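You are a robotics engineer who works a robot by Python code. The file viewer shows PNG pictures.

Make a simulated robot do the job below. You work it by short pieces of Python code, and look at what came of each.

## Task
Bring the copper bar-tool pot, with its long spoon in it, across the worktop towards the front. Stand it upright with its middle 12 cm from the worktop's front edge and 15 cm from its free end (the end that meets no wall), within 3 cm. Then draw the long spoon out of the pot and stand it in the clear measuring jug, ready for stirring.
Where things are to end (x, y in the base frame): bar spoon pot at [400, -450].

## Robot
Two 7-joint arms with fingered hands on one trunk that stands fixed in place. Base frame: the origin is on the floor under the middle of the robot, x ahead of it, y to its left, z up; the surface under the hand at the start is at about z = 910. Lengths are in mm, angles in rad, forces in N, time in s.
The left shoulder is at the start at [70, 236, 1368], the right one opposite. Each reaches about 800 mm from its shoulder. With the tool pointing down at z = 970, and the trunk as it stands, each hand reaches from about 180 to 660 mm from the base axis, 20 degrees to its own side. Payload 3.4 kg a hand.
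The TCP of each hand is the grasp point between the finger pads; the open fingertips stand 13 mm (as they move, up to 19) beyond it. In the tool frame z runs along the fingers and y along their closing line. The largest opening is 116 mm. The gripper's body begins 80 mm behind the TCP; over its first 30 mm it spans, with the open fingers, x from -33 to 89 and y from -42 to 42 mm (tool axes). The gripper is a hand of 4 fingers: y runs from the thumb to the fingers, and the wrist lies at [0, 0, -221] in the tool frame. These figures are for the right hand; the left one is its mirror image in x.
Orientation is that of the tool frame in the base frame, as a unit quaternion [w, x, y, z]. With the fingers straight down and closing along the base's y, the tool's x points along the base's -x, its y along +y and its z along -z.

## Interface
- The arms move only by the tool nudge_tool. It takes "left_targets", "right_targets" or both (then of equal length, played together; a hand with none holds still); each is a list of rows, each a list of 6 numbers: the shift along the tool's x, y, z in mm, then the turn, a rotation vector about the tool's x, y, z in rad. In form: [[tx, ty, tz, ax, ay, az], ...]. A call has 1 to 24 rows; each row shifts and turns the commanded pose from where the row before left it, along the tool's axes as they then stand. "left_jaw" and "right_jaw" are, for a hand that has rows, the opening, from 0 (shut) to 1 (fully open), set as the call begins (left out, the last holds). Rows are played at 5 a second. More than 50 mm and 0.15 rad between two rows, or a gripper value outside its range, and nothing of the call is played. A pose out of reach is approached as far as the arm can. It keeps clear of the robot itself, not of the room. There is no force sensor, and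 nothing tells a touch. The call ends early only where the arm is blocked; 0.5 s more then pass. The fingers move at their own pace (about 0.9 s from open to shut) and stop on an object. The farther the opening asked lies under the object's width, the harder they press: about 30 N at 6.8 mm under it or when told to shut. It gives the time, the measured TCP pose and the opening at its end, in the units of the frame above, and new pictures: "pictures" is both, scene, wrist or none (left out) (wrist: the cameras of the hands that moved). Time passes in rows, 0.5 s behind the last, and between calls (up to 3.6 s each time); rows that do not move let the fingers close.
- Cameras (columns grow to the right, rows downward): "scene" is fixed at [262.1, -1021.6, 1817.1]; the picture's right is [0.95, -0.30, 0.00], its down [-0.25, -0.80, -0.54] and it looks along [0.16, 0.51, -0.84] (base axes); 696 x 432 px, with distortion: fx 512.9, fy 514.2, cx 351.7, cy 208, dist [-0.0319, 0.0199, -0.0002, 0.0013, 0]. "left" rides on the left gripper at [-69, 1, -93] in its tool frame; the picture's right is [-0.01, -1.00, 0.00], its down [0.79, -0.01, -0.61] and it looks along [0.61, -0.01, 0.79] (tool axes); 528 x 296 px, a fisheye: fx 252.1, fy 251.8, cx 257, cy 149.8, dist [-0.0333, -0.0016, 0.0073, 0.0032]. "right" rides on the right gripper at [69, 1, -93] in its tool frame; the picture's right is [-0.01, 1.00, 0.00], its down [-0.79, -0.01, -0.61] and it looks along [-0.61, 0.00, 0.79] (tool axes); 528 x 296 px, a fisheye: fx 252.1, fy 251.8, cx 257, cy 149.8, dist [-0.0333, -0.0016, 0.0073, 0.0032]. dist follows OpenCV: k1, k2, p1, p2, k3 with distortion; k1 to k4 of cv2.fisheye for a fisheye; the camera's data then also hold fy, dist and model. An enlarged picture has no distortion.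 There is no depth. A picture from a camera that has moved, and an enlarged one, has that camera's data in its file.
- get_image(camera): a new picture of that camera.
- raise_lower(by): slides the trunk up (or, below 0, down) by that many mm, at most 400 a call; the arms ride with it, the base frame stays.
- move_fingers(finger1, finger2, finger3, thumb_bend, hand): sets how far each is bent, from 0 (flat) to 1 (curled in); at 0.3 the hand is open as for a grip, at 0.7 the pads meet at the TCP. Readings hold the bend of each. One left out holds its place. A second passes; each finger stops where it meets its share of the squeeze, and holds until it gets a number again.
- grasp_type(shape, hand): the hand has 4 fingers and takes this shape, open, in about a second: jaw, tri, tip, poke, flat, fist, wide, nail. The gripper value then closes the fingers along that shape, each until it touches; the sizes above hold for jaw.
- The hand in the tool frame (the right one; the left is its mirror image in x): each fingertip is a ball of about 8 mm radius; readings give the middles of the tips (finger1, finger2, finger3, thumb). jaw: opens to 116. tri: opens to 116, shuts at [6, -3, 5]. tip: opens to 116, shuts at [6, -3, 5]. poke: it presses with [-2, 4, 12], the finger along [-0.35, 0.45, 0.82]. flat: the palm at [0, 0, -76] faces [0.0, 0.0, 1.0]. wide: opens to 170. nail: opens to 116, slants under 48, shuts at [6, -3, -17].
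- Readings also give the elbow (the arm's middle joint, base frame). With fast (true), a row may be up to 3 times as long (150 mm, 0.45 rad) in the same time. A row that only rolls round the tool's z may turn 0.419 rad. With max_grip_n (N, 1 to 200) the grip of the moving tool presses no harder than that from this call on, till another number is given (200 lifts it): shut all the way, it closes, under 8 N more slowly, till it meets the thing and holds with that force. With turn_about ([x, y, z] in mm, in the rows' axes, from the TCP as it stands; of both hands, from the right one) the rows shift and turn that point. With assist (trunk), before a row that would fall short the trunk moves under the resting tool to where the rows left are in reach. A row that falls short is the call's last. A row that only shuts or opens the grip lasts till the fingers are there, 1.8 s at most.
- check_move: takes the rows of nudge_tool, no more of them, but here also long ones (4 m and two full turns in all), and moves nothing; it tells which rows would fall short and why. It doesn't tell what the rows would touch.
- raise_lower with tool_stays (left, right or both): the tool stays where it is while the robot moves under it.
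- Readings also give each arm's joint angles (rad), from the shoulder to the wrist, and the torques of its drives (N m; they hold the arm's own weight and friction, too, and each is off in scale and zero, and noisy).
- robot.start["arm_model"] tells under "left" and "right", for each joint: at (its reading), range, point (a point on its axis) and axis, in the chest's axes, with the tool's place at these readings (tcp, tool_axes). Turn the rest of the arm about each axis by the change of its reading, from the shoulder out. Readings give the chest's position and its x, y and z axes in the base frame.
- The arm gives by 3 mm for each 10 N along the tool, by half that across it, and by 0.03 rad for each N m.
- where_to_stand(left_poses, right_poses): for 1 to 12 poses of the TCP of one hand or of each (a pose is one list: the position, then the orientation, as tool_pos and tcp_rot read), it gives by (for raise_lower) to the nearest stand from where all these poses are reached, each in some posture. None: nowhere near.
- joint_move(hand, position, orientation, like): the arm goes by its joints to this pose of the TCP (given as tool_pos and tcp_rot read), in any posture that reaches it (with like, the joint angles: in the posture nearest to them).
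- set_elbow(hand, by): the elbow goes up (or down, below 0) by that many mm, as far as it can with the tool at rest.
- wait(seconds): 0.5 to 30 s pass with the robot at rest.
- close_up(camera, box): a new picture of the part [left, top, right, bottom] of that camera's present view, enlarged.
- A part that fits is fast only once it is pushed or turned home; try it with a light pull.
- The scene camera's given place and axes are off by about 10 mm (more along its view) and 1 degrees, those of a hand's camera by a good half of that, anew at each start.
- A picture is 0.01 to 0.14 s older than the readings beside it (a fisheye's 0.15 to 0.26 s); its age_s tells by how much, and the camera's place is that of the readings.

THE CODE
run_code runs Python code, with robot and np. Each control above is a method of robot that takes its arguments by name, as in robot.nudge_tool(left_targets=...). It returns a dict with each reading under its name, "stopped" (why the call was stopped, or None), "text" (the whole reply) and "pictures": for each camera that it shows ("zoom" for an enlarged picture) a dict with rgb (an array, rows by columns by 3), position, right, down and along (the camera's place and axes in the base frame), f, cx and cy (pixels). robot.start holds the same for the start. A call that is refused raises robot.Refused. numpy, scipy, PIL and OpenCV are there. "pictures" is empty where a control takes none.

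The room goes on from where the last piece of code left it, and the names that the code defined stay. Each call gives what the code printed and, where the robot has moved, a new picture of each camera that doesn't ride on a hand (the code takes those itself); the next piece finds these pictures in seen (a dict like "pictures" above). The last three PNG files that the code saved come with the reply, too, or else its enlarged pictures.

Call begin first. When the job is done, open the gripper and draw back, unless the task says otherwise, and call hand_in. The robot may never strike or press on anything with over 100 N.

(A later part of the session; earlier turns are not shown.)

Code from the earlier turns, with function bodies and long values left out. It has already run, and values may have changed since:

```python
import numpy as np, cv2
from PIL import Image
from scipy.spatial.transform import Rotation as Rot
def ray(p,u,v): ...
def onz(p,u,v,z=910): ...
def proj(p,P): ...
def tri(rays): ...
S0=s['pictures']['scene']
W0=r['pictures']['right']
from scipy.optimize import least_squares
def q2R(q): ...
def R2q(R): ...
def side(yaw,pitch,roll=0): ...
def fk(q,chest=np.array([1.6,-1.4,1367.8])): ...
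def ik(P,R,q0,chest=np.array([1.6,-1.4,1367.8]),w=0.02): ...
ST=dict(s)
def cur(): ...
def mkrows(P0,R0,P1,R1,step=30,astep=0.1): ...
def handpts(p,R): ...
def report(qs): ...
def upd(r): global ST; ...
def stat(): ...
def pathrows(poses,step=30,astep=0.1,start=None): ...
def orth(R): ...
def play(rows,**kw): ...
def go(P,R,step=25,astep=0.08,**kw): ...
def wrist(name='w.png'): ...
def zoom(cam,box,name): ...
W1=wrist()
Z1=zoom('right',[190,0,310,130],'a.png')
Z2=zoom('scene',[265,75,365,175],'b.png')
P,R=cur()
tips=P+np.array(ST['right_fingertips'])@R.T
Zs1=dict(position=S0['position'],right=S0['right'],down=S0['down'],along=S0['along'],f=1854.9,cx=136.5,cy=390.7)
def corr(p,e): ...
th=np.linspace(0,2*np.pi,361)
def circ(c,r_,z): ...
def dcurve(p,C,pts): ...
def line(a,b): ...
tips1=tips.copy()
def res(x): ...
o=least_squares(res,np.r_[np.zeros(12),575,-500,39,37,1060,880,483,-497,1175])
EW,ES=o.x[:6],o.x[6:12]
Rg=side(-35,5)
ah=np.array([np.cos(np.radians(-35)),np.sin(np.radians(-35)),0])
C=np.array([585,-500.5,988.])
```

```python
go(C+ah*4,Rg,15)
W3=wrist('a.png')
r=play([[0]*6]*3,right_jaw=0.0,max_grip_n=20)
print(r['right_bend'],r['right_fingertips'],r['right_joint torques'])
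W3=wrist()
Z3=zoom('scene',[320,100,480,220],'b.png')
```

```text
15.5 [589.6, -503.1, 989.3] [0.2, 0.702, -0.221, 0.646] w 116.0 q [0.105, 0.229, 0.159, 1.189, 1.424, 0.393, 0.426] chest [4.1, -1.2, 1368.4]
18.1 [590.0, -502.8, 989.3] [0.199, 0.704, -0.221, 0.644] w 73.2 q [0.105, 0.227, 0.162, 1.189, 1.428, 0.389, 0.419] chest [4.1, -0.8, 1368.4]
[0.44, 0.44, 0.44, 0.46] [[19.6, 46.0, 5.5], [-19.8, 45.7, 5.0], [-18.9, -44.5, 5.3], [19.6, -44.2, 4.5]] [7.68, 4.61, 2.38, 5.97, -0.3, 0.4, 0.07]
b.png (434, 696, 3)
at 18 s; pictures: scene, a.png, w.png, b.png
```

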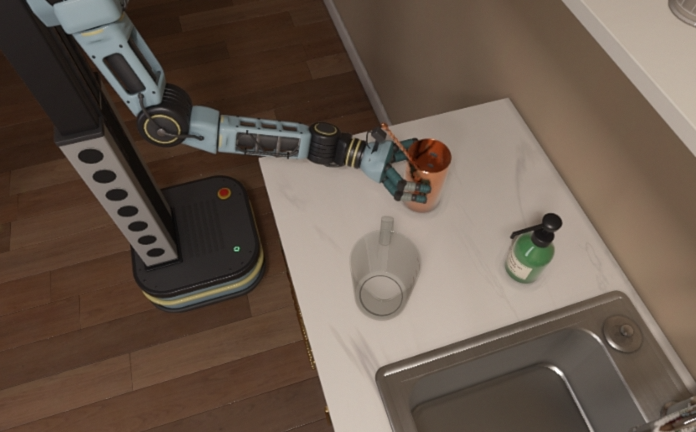

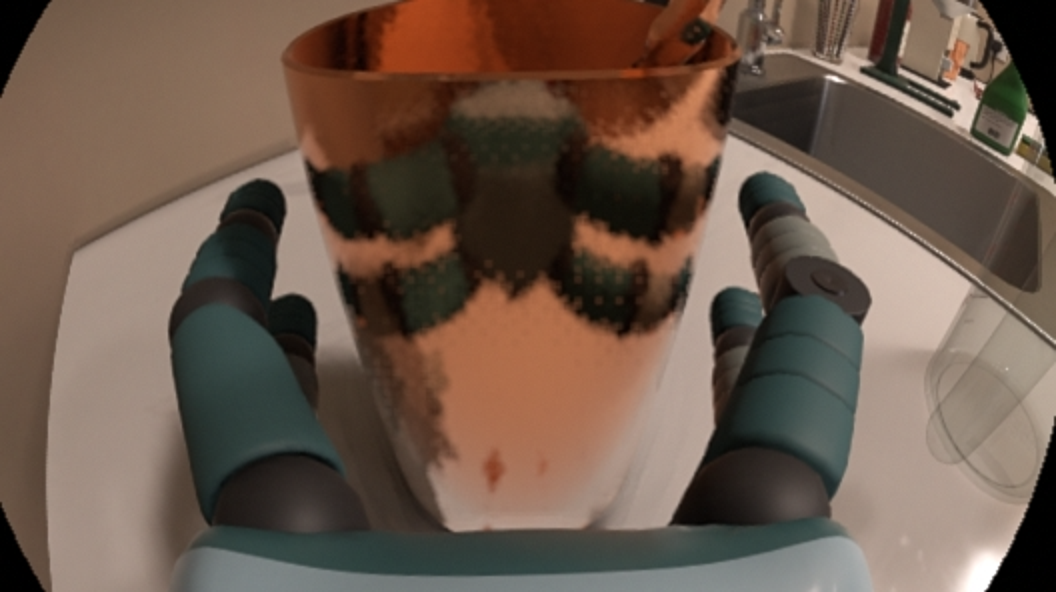

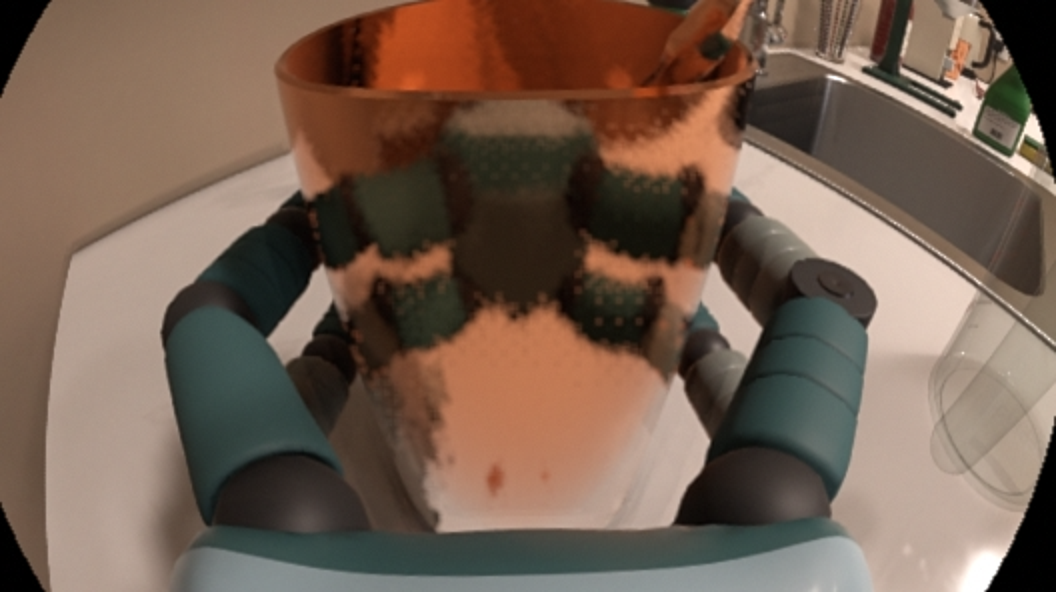

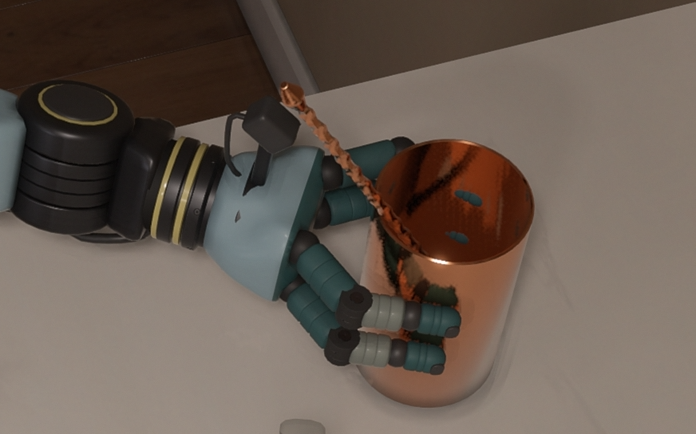

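```python
Pg,Rgm=cur()
go(Pg+[0,0,25],Rgm,6)
print(ST['right_fingertips'],ST['right_joint torques'])
W4=wrist()
Z4=zoom('scene',[320,100,480,220],'b.png')
```

```text
19.7 [590.0, -503.5, 1012.7] [0.199, 0.703, -0.221, 0.646] w 73.1 q [0.084, 0.168, 0.25, 1.312, 1.578, 0.321, 0.176] chest [4.5, -1.6, 1368.6]
[[19.6, 46.0, 5.5], [-19.8, 45.7, 5.0], [-18.9, -44.5, 5.3], [19.6, -44.2, 4.5]] [11.04, 6.36, 1.54, 8.94, -0.69, 0.25, 0.05]
b.png (434, 696, 3)
at 20 s; pictures: scene, w.png, b.png
```

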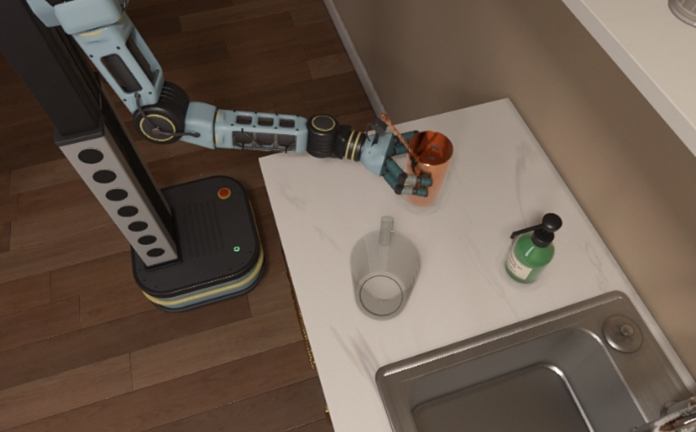

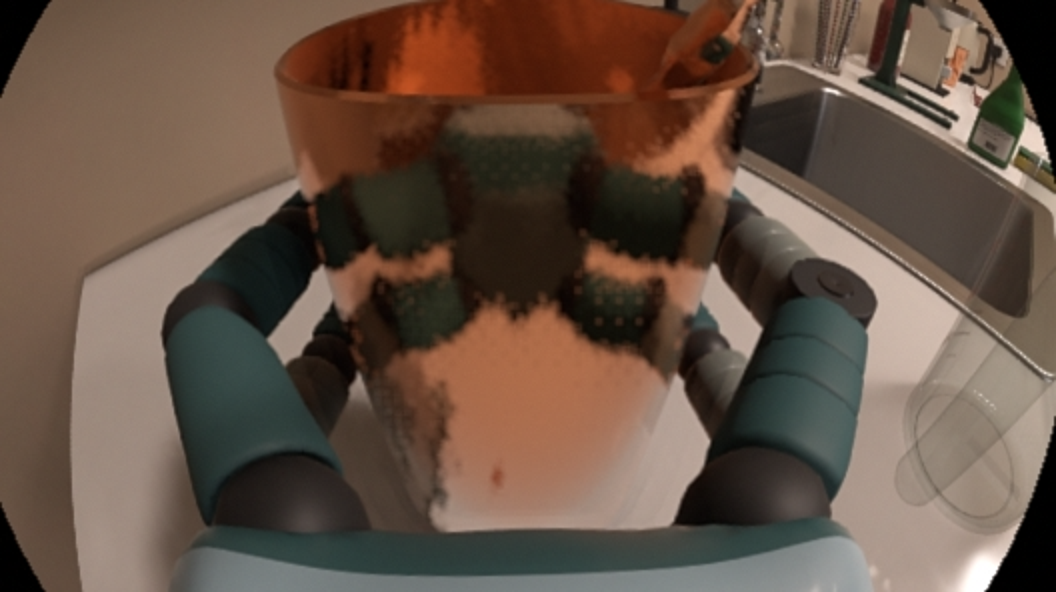

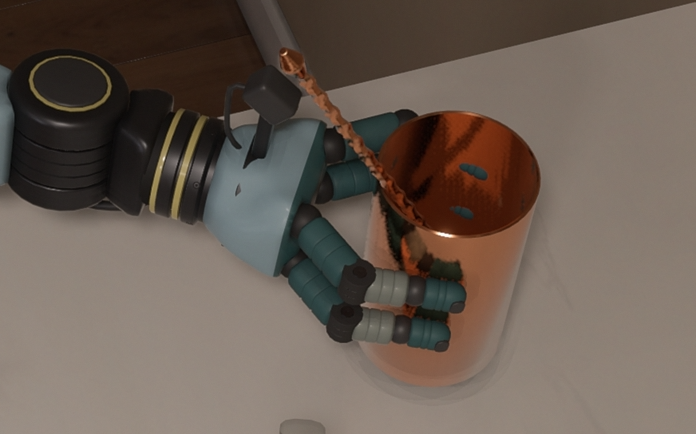

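```python
Pt=np.array([407,-454,1013.]);P,R=cur()
n=20;ss=(1-np.cos(np.linspace(0,np.pi,n+1)))/2
rows=[[float(v) for v in np.r_[R.T@(Pt-P)*(ss[i+1]-ss[i]),0,0,0]] for i in range(n)]
print(robot.check_move(right_targets=rows)['text'])
play(rows)
W5=wrist()
Z5=zoom('scene',[250,110,410,230],'b.png')
```

```text
every row is in reach
right fingertips at the last pose, as now bent (base frame): [[386.0, -494.0, 1032.0], [383.0, -492.0, 994.0], [435.0, -417.0, 995.0], [436.0, -420.0, 1033.0]]
24.3 [406.4, -451.4, 1015.1] [0.199, 0.703, -0.221, 0.646] w 73.0 q [-0.59, 0.042, 0.257, 1.923, 1.45, 0.389, 0.361] chest [2.5, -2.5, 1366.9]
b.png (434, 696, 3)
at 24 s; pictures: scene, w.png, b.png
```

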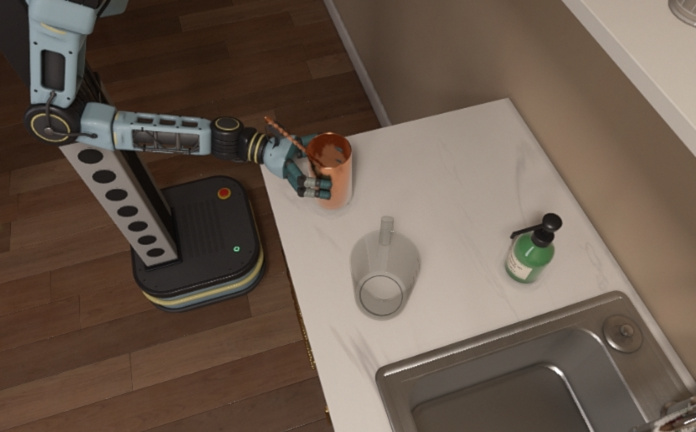

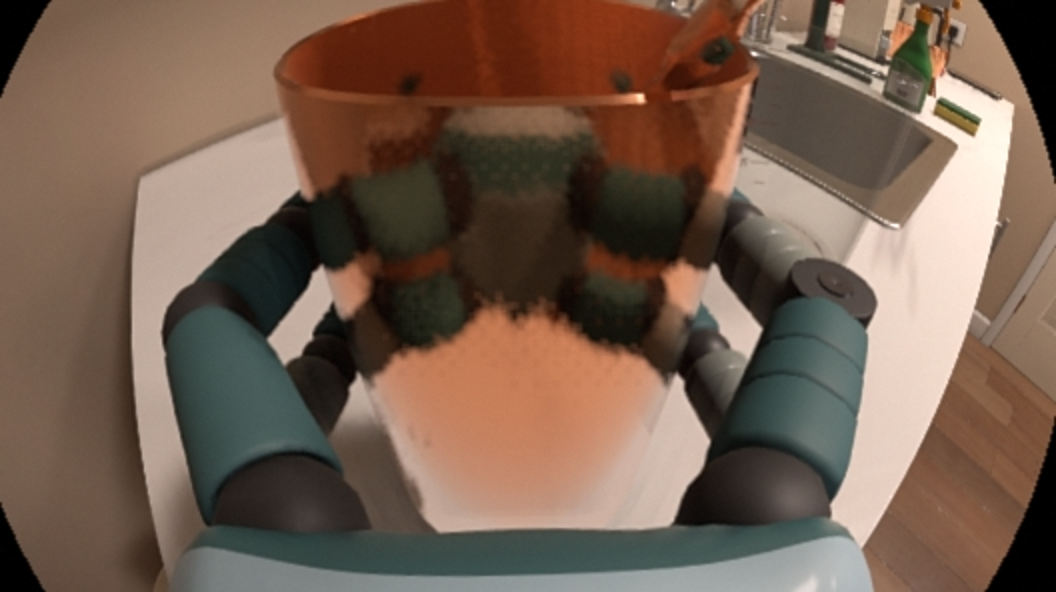

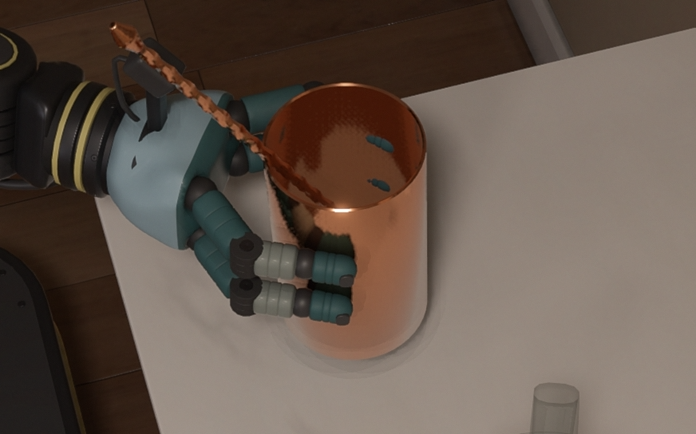

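```python
go([407,-453,994],cur()[1],5)
print(ST['right_joint torques'])
go([407,-453,988.3],cur()[1],2)
print(ST['right_joint torques'])
W6=wrist()
Z6=zoom('scene',[250,110,410,230],'b.png')
def overlay(p,curves,name,k=1):
    im=cv2.resize(np.ascontiguousarray(p['rgb']),None,fx=k,fy=k,interpolation=cv2.INTER_CUBIC)
    for Cc in curves:
        for u in proj(p,Cc): cv2.circle(im,(int(round((u[0]+.5)*k-.5)),int(round((u[1]+.5)*k-.5))),1,(0,255,0),-1)
    Image.fromarray(im).save(name)
overlay(corr(Z6,ES),[circ((400,-450),41,1048.4)[::10],circ((400,-450),40.2,910)[::10]],'b.png')
```

```text
25.8 [407.9, -455.5, 994.3] [0.199, 0.703, -0.222, 0.645] w 73.0 q [-0.574, 0.098, 0.216, 1.833, 1.367, 0.452, 0.494] chest [2.6, -2.8, 1366.9]
[2.93, 4.32, 2.47, 8.39, -0.88, 0.74, 0.06]
26.9 [405.9, -452.4, 989.7] [0.199, 0.703, -0.221, 0.646] w 73.0 q [-0.572, 0.103, 0.204, 1.819, 1.349, 0.468, 0.513] chest [2.2, -2.2, 1367.1]
[1.29, 2.61, 1.8, 6.11, -0.35, 0.21, 0.04]
b.png (434, 696, 3)
at 27 s; pictures: scene, w.png, b.png
```

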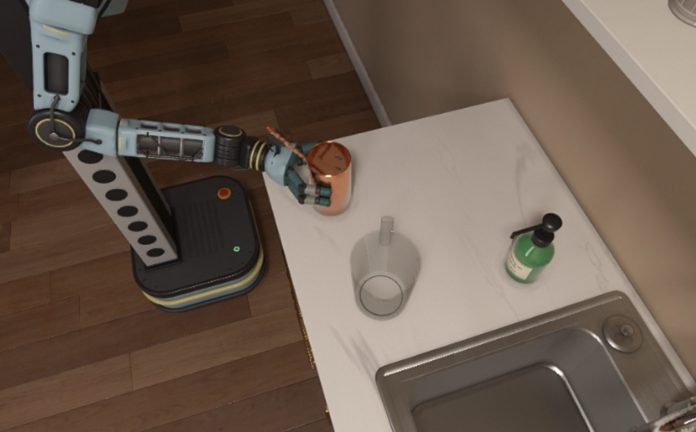

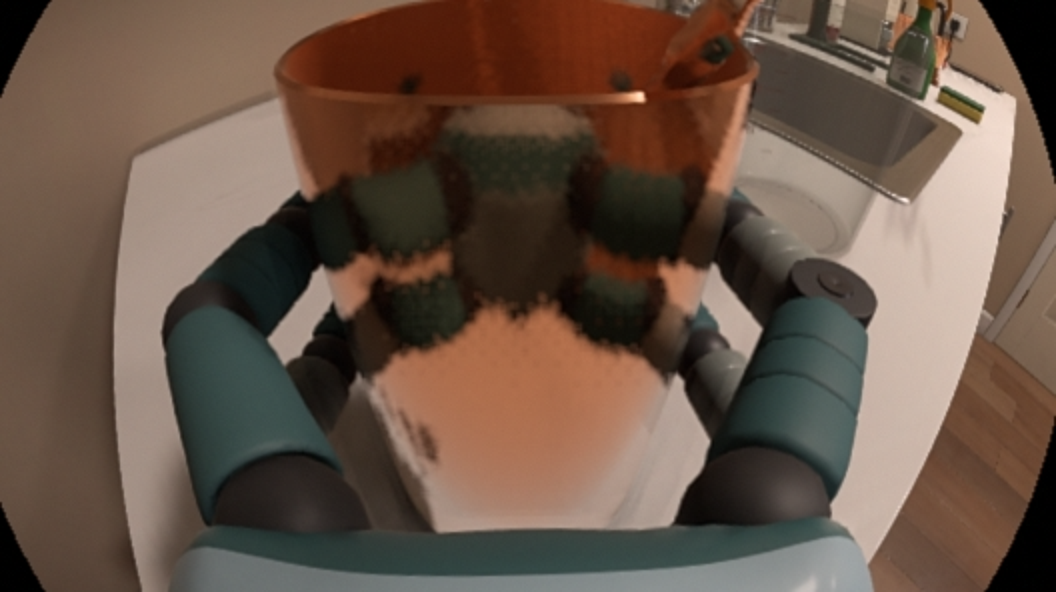

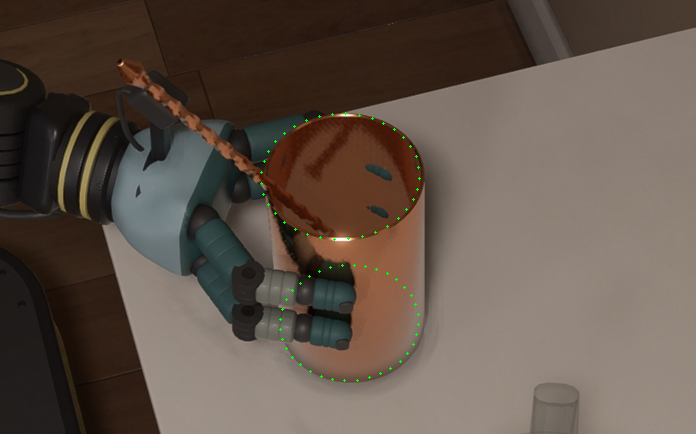

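```python
play([[0]*6]*2,right_jaw=0.75)
play([[0]*6]*3,right_jaw=1.0)
P,R=cur()
go(P-ah*90+[0,0,5],R,15)
W7=wrist()
Z7=zoom('scene',[250,110,410,230],'b.png')
overlay(corr(Z7,ES),[circ((400,-450),41,1048.4)[::10],circ((400,-450),40.2,910)[::10]],'b.png')
Z8=zoom('scene',[310,205,470,325],'a.png')
```

```text
28.0 [405.7, -451.1, 986.1] [0.199, 0.704, -0.221, 0.645] w 86.7 q [-0.571, 0.105, 0.201, 1.812, 1.346, 0.469, 0.52] chest [2.4, -1.2, 1368.7]
29.2 [405.8, -451.1, 986.2] [0.199, 0.704, -0.221, 0.645] w 115.2 q [-0.571, 0.105, 0.201, 1.812, 1.346, 0.471, 0.52] chest [2.4, -1.3, 1368.8]
31.3 [333.3, -400.1, 992.5] [0.199, 0.704, -0.221, 0.645] w 115.5 q [-0.84, 0.063, 0.08, 1.977, 1.199, 0.628, 0.635] chest [2.0, -1.1, 1368.8]
b.png (434, 696, 3)
a.png (434, 696, 3)
at 31 s; pictures: scene, w.png, b.png, a.png
```

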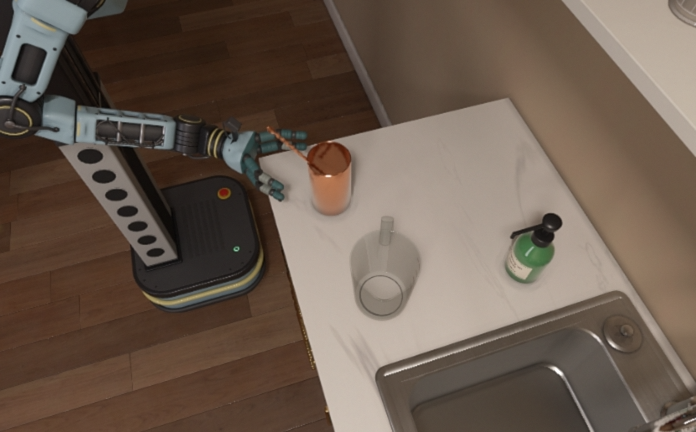

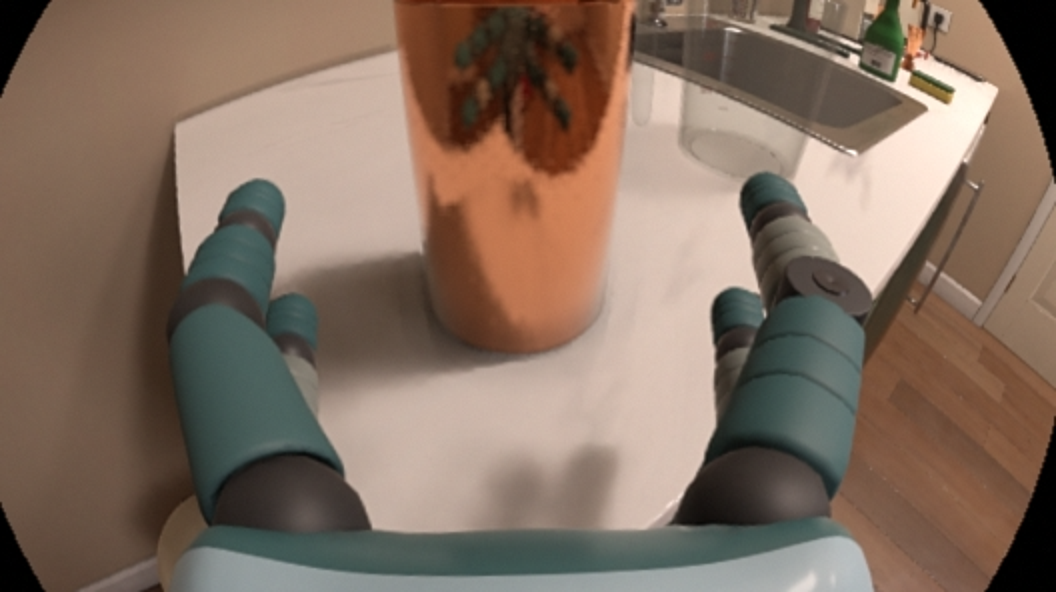

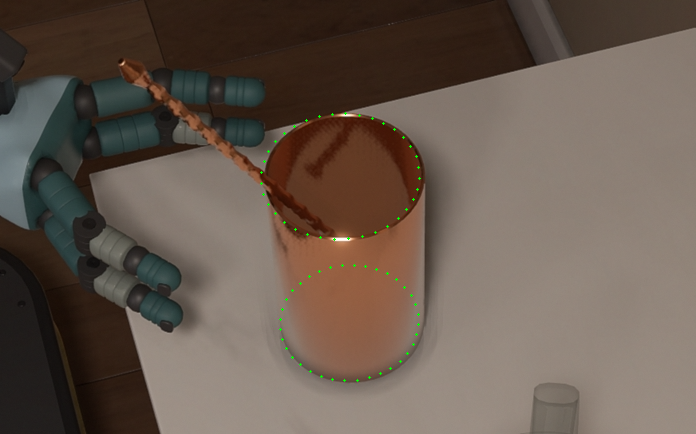

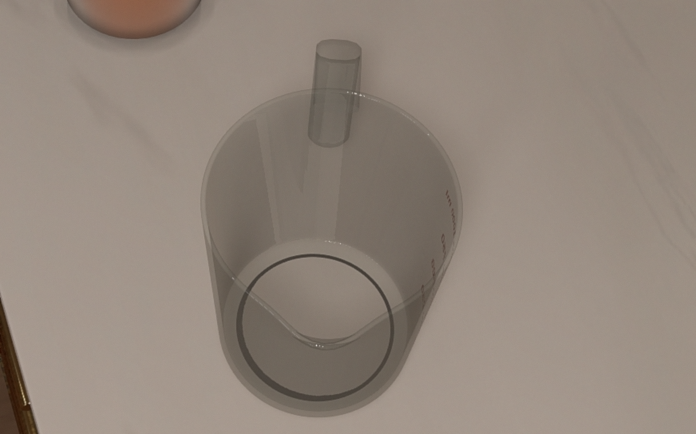

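```python
def resj(x):
    cx_,cy_,rt,rb,zt,ri,zi=x
    a=corr(Z8,ES);b=corr(Zb,EW)
    return np.r_[dcurve(a,circ((cx_,cy_),rt,zt),[(201,200),(463,208),(335,89),(240,120),(430,132),(213,250),(445,268)])/2,
      dcurve(a,circ((cx_,cy_),rb,910),[(318,417),(250,394),(380,396)])/3,
      dcurve(a,circ((cx_,cy_),ri,zi),[(238,326),(394,328),(315,254),(317,400)])/2,
      dcurve(b,circ((cx_,cy_),rt,zt),[(185,221),(245,436),(335,365),(310,416),(230,229)])/2,
      dcurve(b,circ((cx_,cy_),ri,zi),[(243,222),(374,250),(297,172),(325,296)])/2]
o=least_squares(resj,[425,-685,58,48,1060,40,915]);print(o.x,o.fun.round(1));JUG=o.x
c7=corr(Z7,ES)
for uv in [(122,62),(262,177),(330,232)]:
    o_,d=ray(c7,*uv);print(o_+d*(-449.5-o_[1])/d[1])
u=np.array([-0.43,0,0.903])
def grasp(yaw,u):
    h=np.array([np.cos(np.radians(yaw)),np.sin(np.radians(yaw)),0]);z=h-(h@u)*u;z/=np.linalg.norm(z)
    return np.stack([u,np.cross(z,u),z],1)
qc=np.array(ST['right_joint angles'])
for yaw in(-55,-65,-75,-85):
    Rs=grasp(yaw,u/np.linalg.norm(u));G=np.array([322,-450,1130.]);q=qc
    for nm,P,R in[('pre',G-Rs[:,2]*90,Rs),('g',G,Rs),('up',[400,-450,1150],side(yaw,0)),('out',[400,-450,1330],side(yaw,0)),('overjug',[430,-685,1330],side(yaw,0)),('in',[430,-685,1150],side(yaw,0)),('lean',[345,-685,1115],Rs)]:
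        q,e=ik(np.array(P,float),R,q);print(yaw,nm,q.round(2),round(e,3),fk(q)[2][3].round(),fk(q)[2][5].round())
```

```text
[ 431.304 -685.869   59.059   50.127 1052.963   40.509  909.06 ] [ 0.2  0.7  0.2  0.1  0.4 -0.3  0.1 -0.3  0.5 -0.2 -0.2  0.3  0.2 -0.2
 -0.1 -0.2 -1.1 -0.9  1.  -0.3  0.6 -0.3 -0. ]
[ 301.798 -449.5   1168.856]
[ 359.401 -449.5   1061.49 ]
[ 392.647 -449.5   1000.358]
-55 pre [-0.84 -0.16 -0.09  2.13  1.    1.15  0.8 ] 0.0 [-113. -190. 1167.] [ 172. -187. 1058.]
-55 g [-0.68 -0.09  0.13  2.15  1.22  0.95  0.68] 0.0 [ -80. -215. 1138.] [ 215. -263. 1079.]
-55 up [-0.47  0.02  0.11  2.25  1.82  0.91 -0.28] 0.001 [ -28. -244. 1111.] [ 273. -269. 1150.]
-55 out [ 0.02  0.07  0.09  2.46  2.1   1.25 -0.98] 0.282 [ 104. -258. 1097.] [ 310. -260. 1321.]
-55 overjug [-0.11  0.64  0.67  2.    2.81  0.9  -0.79] 0.131 [  68. -412. 1158.] [ 314. -496. 1317.]
-55 in [-0.12  0.26  0.68  1.73  2.41  0.41 -0.6 ] 0.001 [  61. -324. 1108.] [ 303. -504. 1150.]
-55 lean [ 0.11 -0.14  1.16  1.64  2.58 -0.27 -0.78] 0.001 [ 112. -222. 1097.] [ 238. -498. 1064.]
-65 pre [-0.73 -0.3  -0.11  2.12  1.02  1.18  0.66] 0.0 [ -82. -151. 1154.] [ 213. -163. 1078.]
-65 g [-0.57 -0.22  0.13  2.15  1.25  0.99  0.55] 0.0 [ -51. -180. 1127.] [ 244. -246. 1093.]
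-65 up [-0.31 -0.25  0.16  2.16  1.58  0.88 -0.31] 0.001 [  15. -172. 1106.] [ 306. -249. 1150.]
-65 out [ 0.08 -0.24  0.11  2.46  1.89  1.09 -1.09] 0.046 [ 119. -174. 1105.] [ 313. -248. 1329.]
-65 overjug [ 0.27  0.32  0.68  1.97  2.64  0.91 -1.17] 0.0 [ 158. -339. 1130.] [ 336. -484. 1330.]
-65 in [ 0.26 -0.06  0.92  1.69  2.22  0.29 -0.92] 0.001 [ 156. -243. 1108.] [ 336. -484. 1150.]
-65 lean [ 0.34 -0.25  1.3   1.68  2.46 -0.21 -0.86] 0.0 [ 167. -196. 1115.] [ 267. -481. 1078.]
-75 pre [-0.58 -0.35 -0.13  2.09  1.09  1.3   0.51] 0.0 [ -46. -138. 1138.] [ 256. -147. 1099.]
-75 g [-0.46 -0.25  0.12  2.12  1.32  1.12  0.41] 0.0 [ -23. -171. 1117.] [ 275. -235. 1108.]
-75 up [-0.18 -0.29  0.16  2.05  1.45  1.05 -0.28] 0.0 [  51. -160. 1104.] [ 343. -236. 1150.]
-75 out [ 0.17 -0.35  0.12  2.35  1.62  1.09 -1.  ] 0.0 [ 142. -145. 1119.] [ 343. -236. 1330.]
-75 overjug [ 0.43  0.2   0.65  1.88  2.29  0.91 -1.09] 0.0 [ 201. -308. 1138.] [ 373. -471. 1330.]
-75 in [ 0.15  0.14  0.64  1.61  1.88  0.7  -0.38] 0.001 [ 132. -289. 1106.] [ 373. -471. 1150.]
-75 lean [-0.12  0.09  0.68  1.68  1.65  0.69  0.43] 0.001 [  60. -279. 1097.] [ 298. -470. 1093.]
-85 pre [-0.4  -0.35 -0.14  2.04  1.17  1.46  0.37] 0.0 [  -5. -138. 1122.] [ 300. -140. 1119.]
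-85 g [-0.34 -0.24  0.1   2.08  1.38  1.3   0.31] 0.0 [   7. -174. 1108.] [ 306. -229. 1123.]
-85 up [-0.05 -0.25  0.14  1.91  1.4   1.27 -0.26] 0.0 [  85. -171. 1101.] [ 381. -229. 1150.]
-85 out [ 0.28 -0.31  0.11  2.2   1.45  1.25 -0.88] 0.0 [ 168. -155. 1125.] [ 381. -229. 1330.]
-85 overjug [ 0.54  0.18  0.61  1.76  1.98  0.97 -0.92] 0.0 [ 226. -299. 1152.] [ 411. -464. 1330.]
-85 in [ 0.25  0.16  0.57  1.48  1.73  0.91 -0.26] 0.0 [ 159. -295. 1116.] [ 411. -464. 1150.]
-85 lean [-0.    0.07  0.68  1.65  1.7   0.83  0.3 ] 0.0 [  92. -274. 1097.] [ 329. -464. 1108.]
at 31 s; pictures: none, as the robot has not moved
```

```python
u=np.array([-np.sin(np.radians(28.2)),0,np.cos(np.radians(28.2))]);TOP=np.array([301.8,-449.5,1168.9])
G=TOP-u*52;Rs=grasp(-76,u);print(G,Rs)
poses=[([322,-365,1000],side(-52,5)),([315,-340,1040],side(-72,3)),(G-Rs[:,2]*100,Rs)]
rows=pathrows(poses,20,0.07)
P,R=cur();SP=np.linspace(TOP,TOP-u*130,14)
for rw in rows:
    P=P+R@np.array(rw[:3]);R=R@Rot.from_rotvec(rw[3:]).as_matrix();H=handpts(P,R)
    print(P.round(),np.min(np.linalg.norm(H[:,None]-SP[None],axis=2)).round(),(np.min(np.linalg.norm(H[:,:2]-[402,-450],axis=1))-41).round(),end=' | ')
t=robot.check_move(right_targets=rows)['text'];print(t)
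if 'every row' in t:
    play(rows)
    W8=wrist()
    Z9=zoom('scene',[220,70,380,190],'b.png')
```

```text
[ 326.373 -449.5   1123.072] [[-0.473 -0.861  0.189]
 [ 0.    -0.215 -0.977]
 [ 0.881 -0.462  0.101]]
[ 331. -393.  994.] 62.0 35.0 | [ 329. -386.  996.] 67.0 41.0 | [ 327. -379.  997.] 72.0 47.0 | [ 324. -372.  998.] 78.0 54.0 | [ 322. -365. 1000.] 84.0 60.0 | [ 321. -361. 1007.] 86.0 65.0 | [ 320. -357. 1013.] 89.0 69.0 | [ 318. -353. 1020.] 92.0 73.0 | [ 317. -348. 1027.] 95.0 77.0 | [ 316. -344. 1033.] 98.0 79.0 | [ 315. -340. 1040.] 101.0 79.0 | [ 314. -341. 1049.] 99.0 77.0 | [ 313. -343. 1058.] 97.0 75.0 | [ 312. -344. 1067.] 96.0 73.0 | [ 311. -346. 1076.] 94.0 71.0 | [ 310. -347. 1086.] 92.0 69.0 | [ 309. -349. 1095.] 90.0 66.0 | [ 308. -350. 1104.] 89.0 64.0 | [ 307. -352. 1113.] 87.0 62.0 | every row is in reach
right fingertips at the last pose, as now bent (base frame): [[242.0, -370.0, 1099.0], [259.0, -369.0, 1066.0], [373.0, -342.0, 1126.0], [355.0, -340.0, 1160.0]]
36.8 [307.5, -351.0, 1111.5] [0.326, 0.399, -0.537, 0.668] w 115.5 q [-0.489, -0.11, -0.272, 2.025, 1.243, 1.576, 0.478] chest [3.2, -0.5, 1368.2]
b.png (434, 696, 3)
at 37 s; pictures: scene, w.png, b.png
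```

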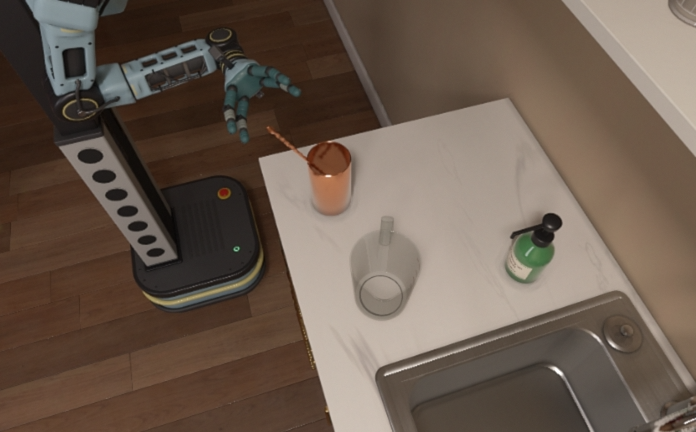

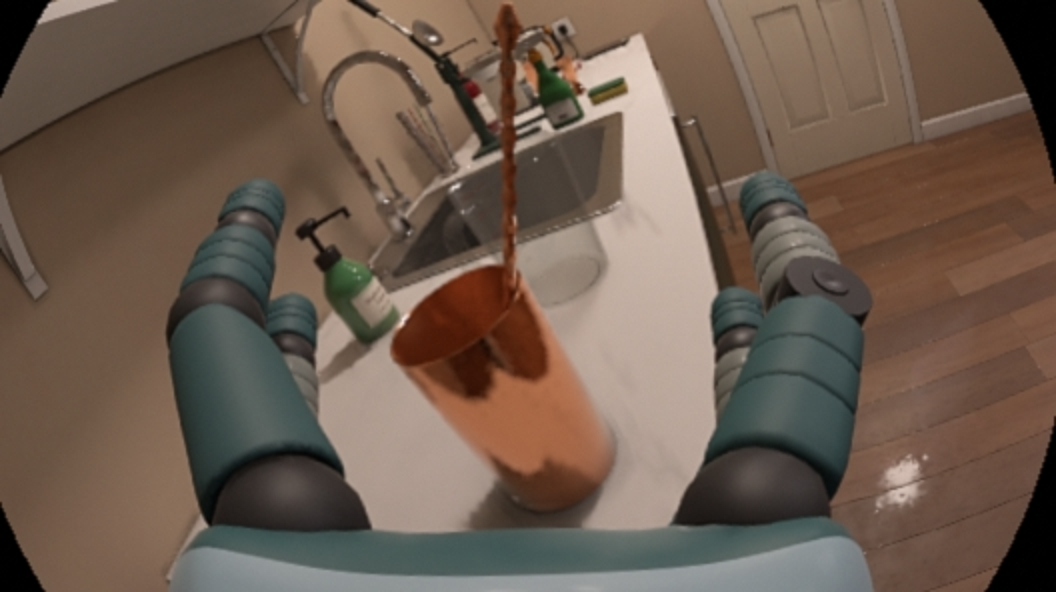

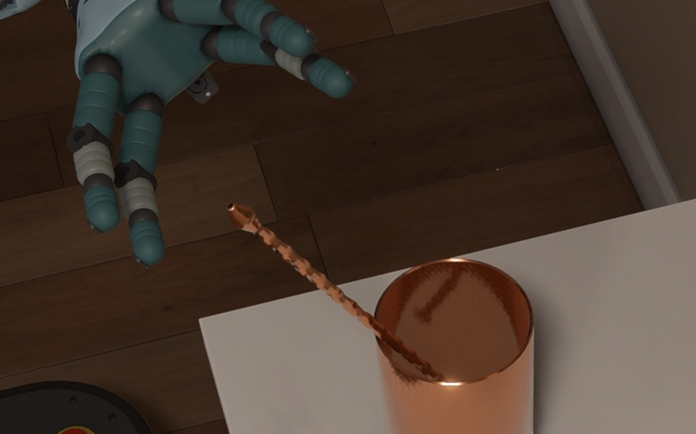

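```python
Z10=zoom('scene',[180,20,320,150],'a.png')
Z11=zoom('right',[180,0,330,160],'b.png')
P,R=cur();print(W8['position'],proj(corr(Z10,ES),W8['position']))
sp,e=tri([ray(corr(W8,EW),507/2-.25,4/2),ray(corr(Z9,ES),231,207)]);print(sp,e,R.T@(sp-P))
overlay(corr(Z11,EW),[np.linspace(TOP,TOP-u*135,14),circ((402,-450),41,1048.4)[::10],circ(JUG[:2],59,1053)[::10]],'b.png')
```

```text
a.png (434, 696, 3)
b.png (528, 528, 3)
[ 256.  -260.3 1163.8] [[253.822 133.41 ]]
[ 300.965 -452.452 1172.031] [np.float64(0.4953524243530466), np.float64(0.49535242435305693)] [ 55.811  -0.649 104.326]
at 37 s; pictures: a.png, b.png
```

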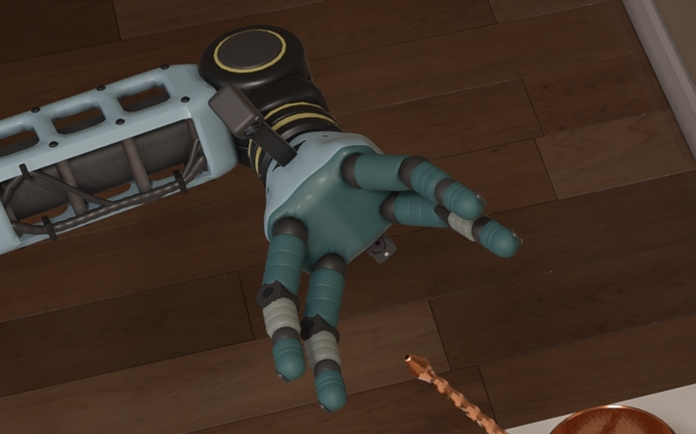

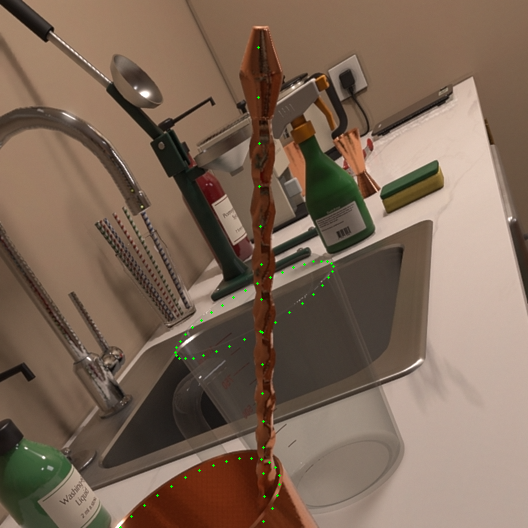

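```python
def plane(p,a,b):
    o_,d1=ray(p,*a);_,d2=ray(p,*b);n=np.cross(d1,d2);n/=np.linalg.norm(n);return n,n@o_
n1,d1=plane(corr(Z11,EW),(261,30),(266,460));n2,d2=plane(corr(Z9,ES),(233,209),(376,328))
uu=np.cross(n1,n2);uu/=np.linalg.norm(uu);uu*=np.sign(uu[2])
T2=np.linalg.solve(np.stack([n1,n2,uu]),[d1,d2,uu@sp]);print(uu,T2,T2-uu*(T2[2]-1048)/uu[2],T2-uu*(T2[2]-914)/uu[2],(T2[2]-914)/uu[2])
u=uu;TOP=T2;G=TOP-u*54;Rs=grasp(-76,u)
go(G-Rs[:,2]*45,Rs,15,right_jaw=0.35)
W9=wrist()
Z12=zoom('scene',[230,85,350,175],'b.png')
```

```text
[-0.476  0.019  0.879] [ 299.07  -446.837 1170.883] [ 365.543 -449.539 1048.   ] [ 438.029 -452.484  914.   ] 292.11363437389264
38.2 [315.6, -404.1, 1120.4] [0.325, 0.394, -0.534, 0.674] w 43.1 q [-0.473, -0.049, -0.134, 2.066, 1.349, 1.478, 0.466] chest [3.3, -0.8, 1368.2]
b.png (434, 696, 3)
at 38 s; pictures: scene, w.png, b.png
```

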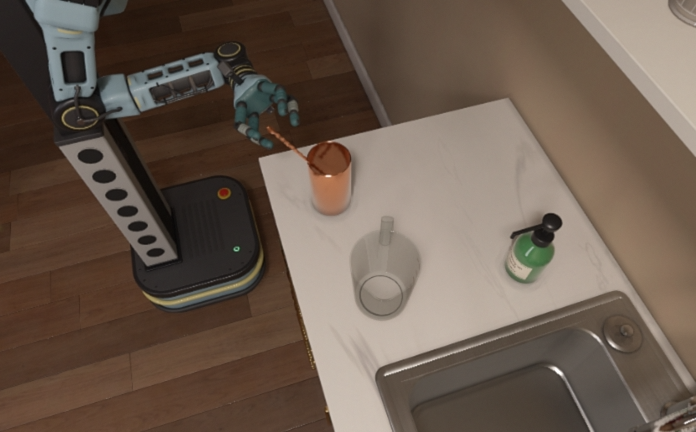

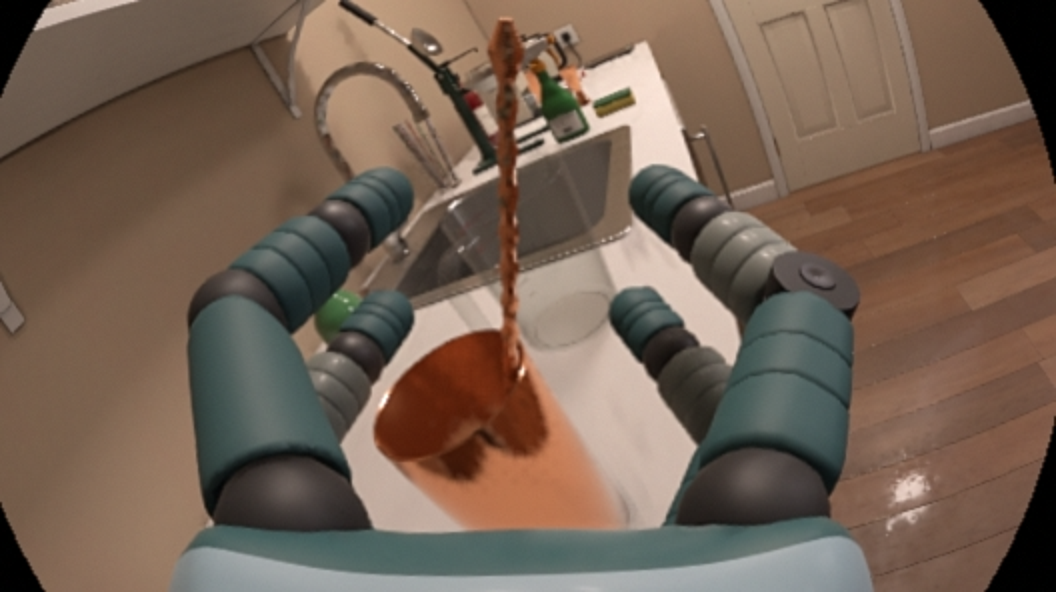

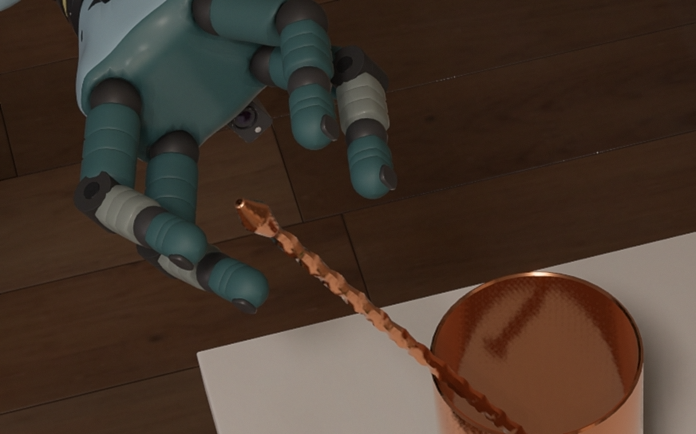

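```python
P,R=cur();tips=P+np.array(ST['right_fingertips'])@R.T
print(ST['right_fingertips']);print((proj(corr(W9,EW),tips)+.25)*2);print(proj(corr(Z12,ES),tips))
sp2,e=tri([ray(corr(W9,EW),506/2-.25,18/2),ray(corr(Z12,ES),240,203)]);print(sp2,e,R.T@(sp2-P))
print(tri([ray(corr(W9,EW),506/2-.25,18/2),ray(corr(Z11,EW),261,27)]))
Z13=zoom('right',[160,0,370,240],'a.png')
overlay(corr(Z13,EW),[tips,circ((402,-450),41,1048.4)[::10]],'a.png',2)
overlay(corr(Z12,ES),[tips,circ((402,-450),41,1048.4)[::10]],'b.png',2)
```

```text
[[18.2, 31.8, 5.2], [-19.0, 30.8, 5.0], [-18.4, -29.5, 4.7], [18.5, -30.0, 5.2]]
[[653.022 189.562]
 [629.846 316.063]
 [403.899 318.151]
 [381.391 191.341]]
[[180.662 234.796]
 [243.133 280.168]
 [360.421 172.156]
 [305.169 120.783]]
[ 301.445 -452.729 1172.68 ] [np.float64(0.037180051030789064), np.float64(0.03718005103071232)] [51.831 -1.449 51.087]
(array([ 291.579, -413.206, 1170.542]), [np.float64(0.6642223467162325), np.float64(0.664222346716482)])
a.png (528, 528, 3)
at 38 s; pictures: a.png, b.png
```

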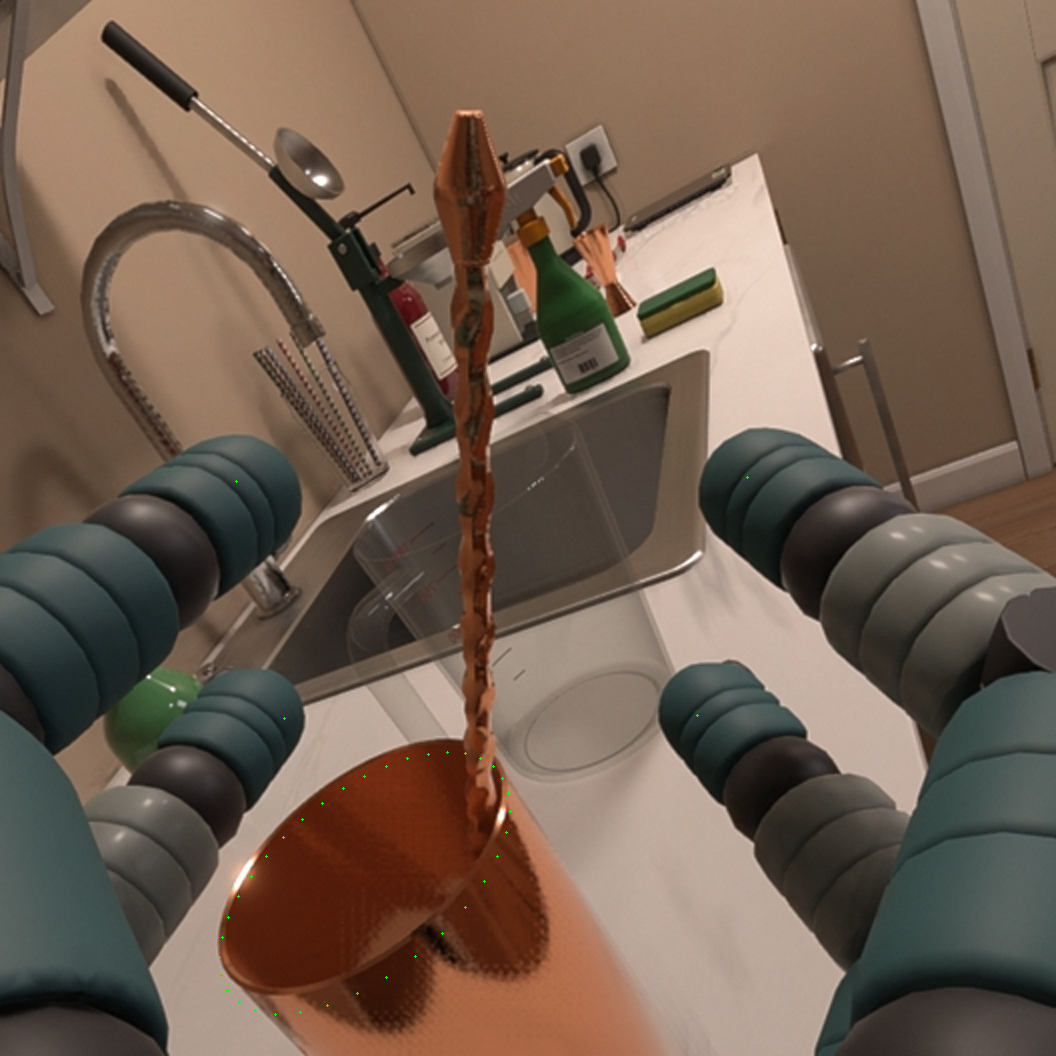

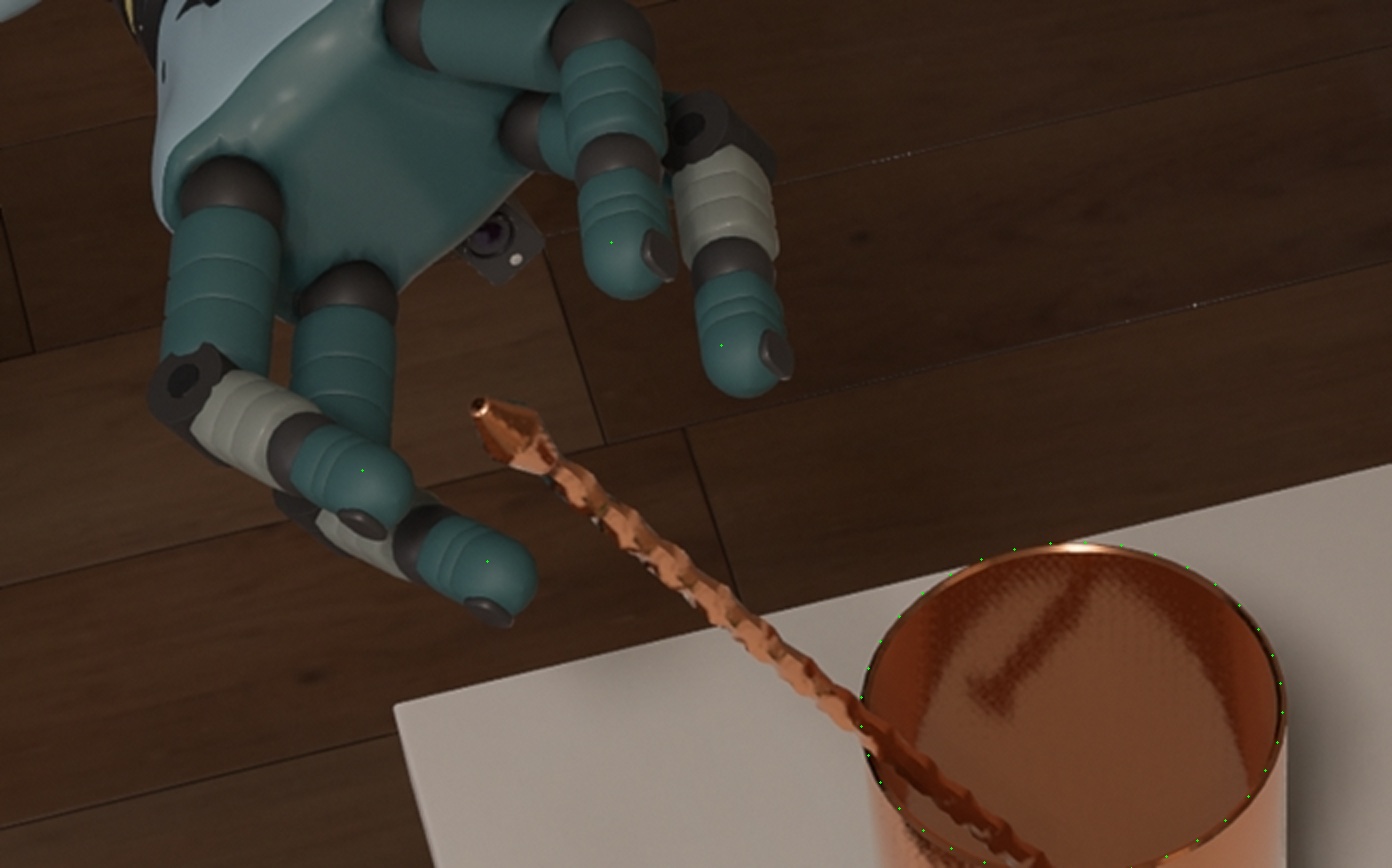

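```python
play([[0,-0.3,11.2,0,0,0]]*4)
play([[0]*6]*2,right_jaw=0.16)
print(ST['right_fingertips'])
Z13=zoom('right',[160,0,370,240],'a.png')
Z12=zoom('scene',[230,85,350,175],'b.png')
```

```text
39.6 [325.2, -446.9, 1124.0] [0.325, 0.394, -0.534, 0.673] w 40.2 q [-0.445, 0.012, -0.024, 2.077, 1.461, 1.407, 0.443] chest [2.0, -2.3, 1369.0]
41.2 [325.1, -446.9, 1124.3] [0.325, 0.395, -0.533, 0.673] w 19.4 q [-0.445, 0.012, -0.024, 2.077, 1.461, 1.407, 0.443] chest [1.9, -2.1, 1369.0]
[[19.8, 18.9, 4.6], [-19.3, 19.5, 5.5], [-18.6, -18.8, 5.1], [18.7, -18.2, 3.7]]
a.png (528, 528, 3)
b.png (434, 696, 3)
at 41 s; pictures: scene, a.png, b.png
```

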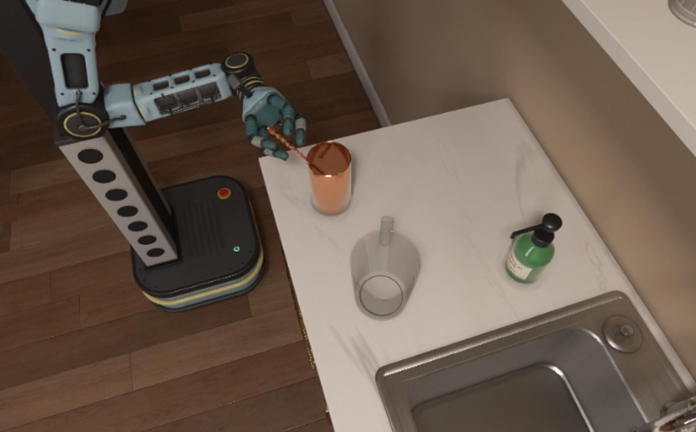

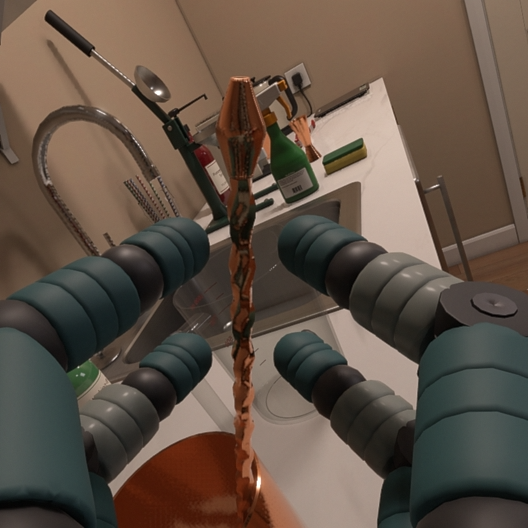

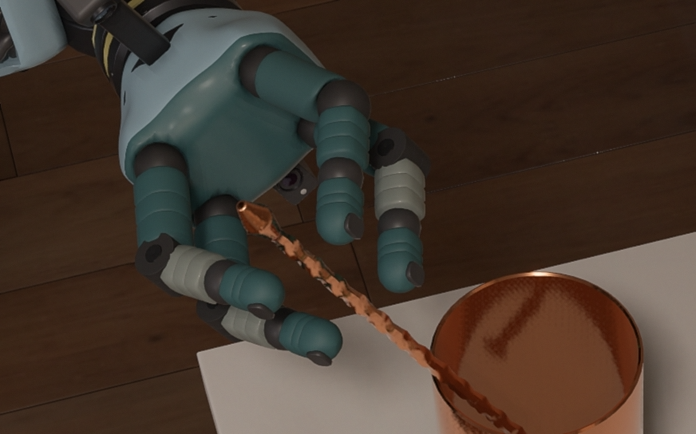

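```python
P,R=cur();tips=P+np.array(ST['right_fingertips'])@R.T
cs=corr(Z12,ES);cw=corr(Z13,EW)
obs=np.array([[256,288],[319,338],[401,268],[339,222]]);off=(obs-proj(cs,tips)).mean(0);print(obs-proj(cs,tips))
obw=np.array([[301,240],[293,350],[193,351],[186,241]]);ofw=(obw-proj(cw,tips)).mean(0);print(obw-proj(cw,tips))
for a,b in[((240,77),(243,206)),((241,131),(257,218)),((241,180),(273,232))]:
    sp2,e=tri([ray(cw,*(np.array(a)-ofw)),ray(cs,*(np.array(b)-off))]);print(sp2,np.round(e,1),R.T@(sp2-P))
Z14=zoom('scene',[258,115,318,170],'b.png')
```

```text
[[2.546 5.05 ]
 [3.021 2.822]
 [8.846 3.456]
 [7.235 8.662]]
[[-15.339  -0.826]
 [-12.962 -11.865]
 [ 16.617 -11.956]
 [ 22.889  -7.833]]
[ 300.714 -450.651 1171.499] [0.3 0.3] [53.048  0.015  4.734]
[ 304.82  -449.453 1162.773] [0.1 0.1] [43.44   0.247  3.292]
[ 309.487 -449.322 1153.886] [0.1 0.1] [33.407  0.306  2.976]
b.png (434, 696, 3)
at 41 s; pictures: b.png
```

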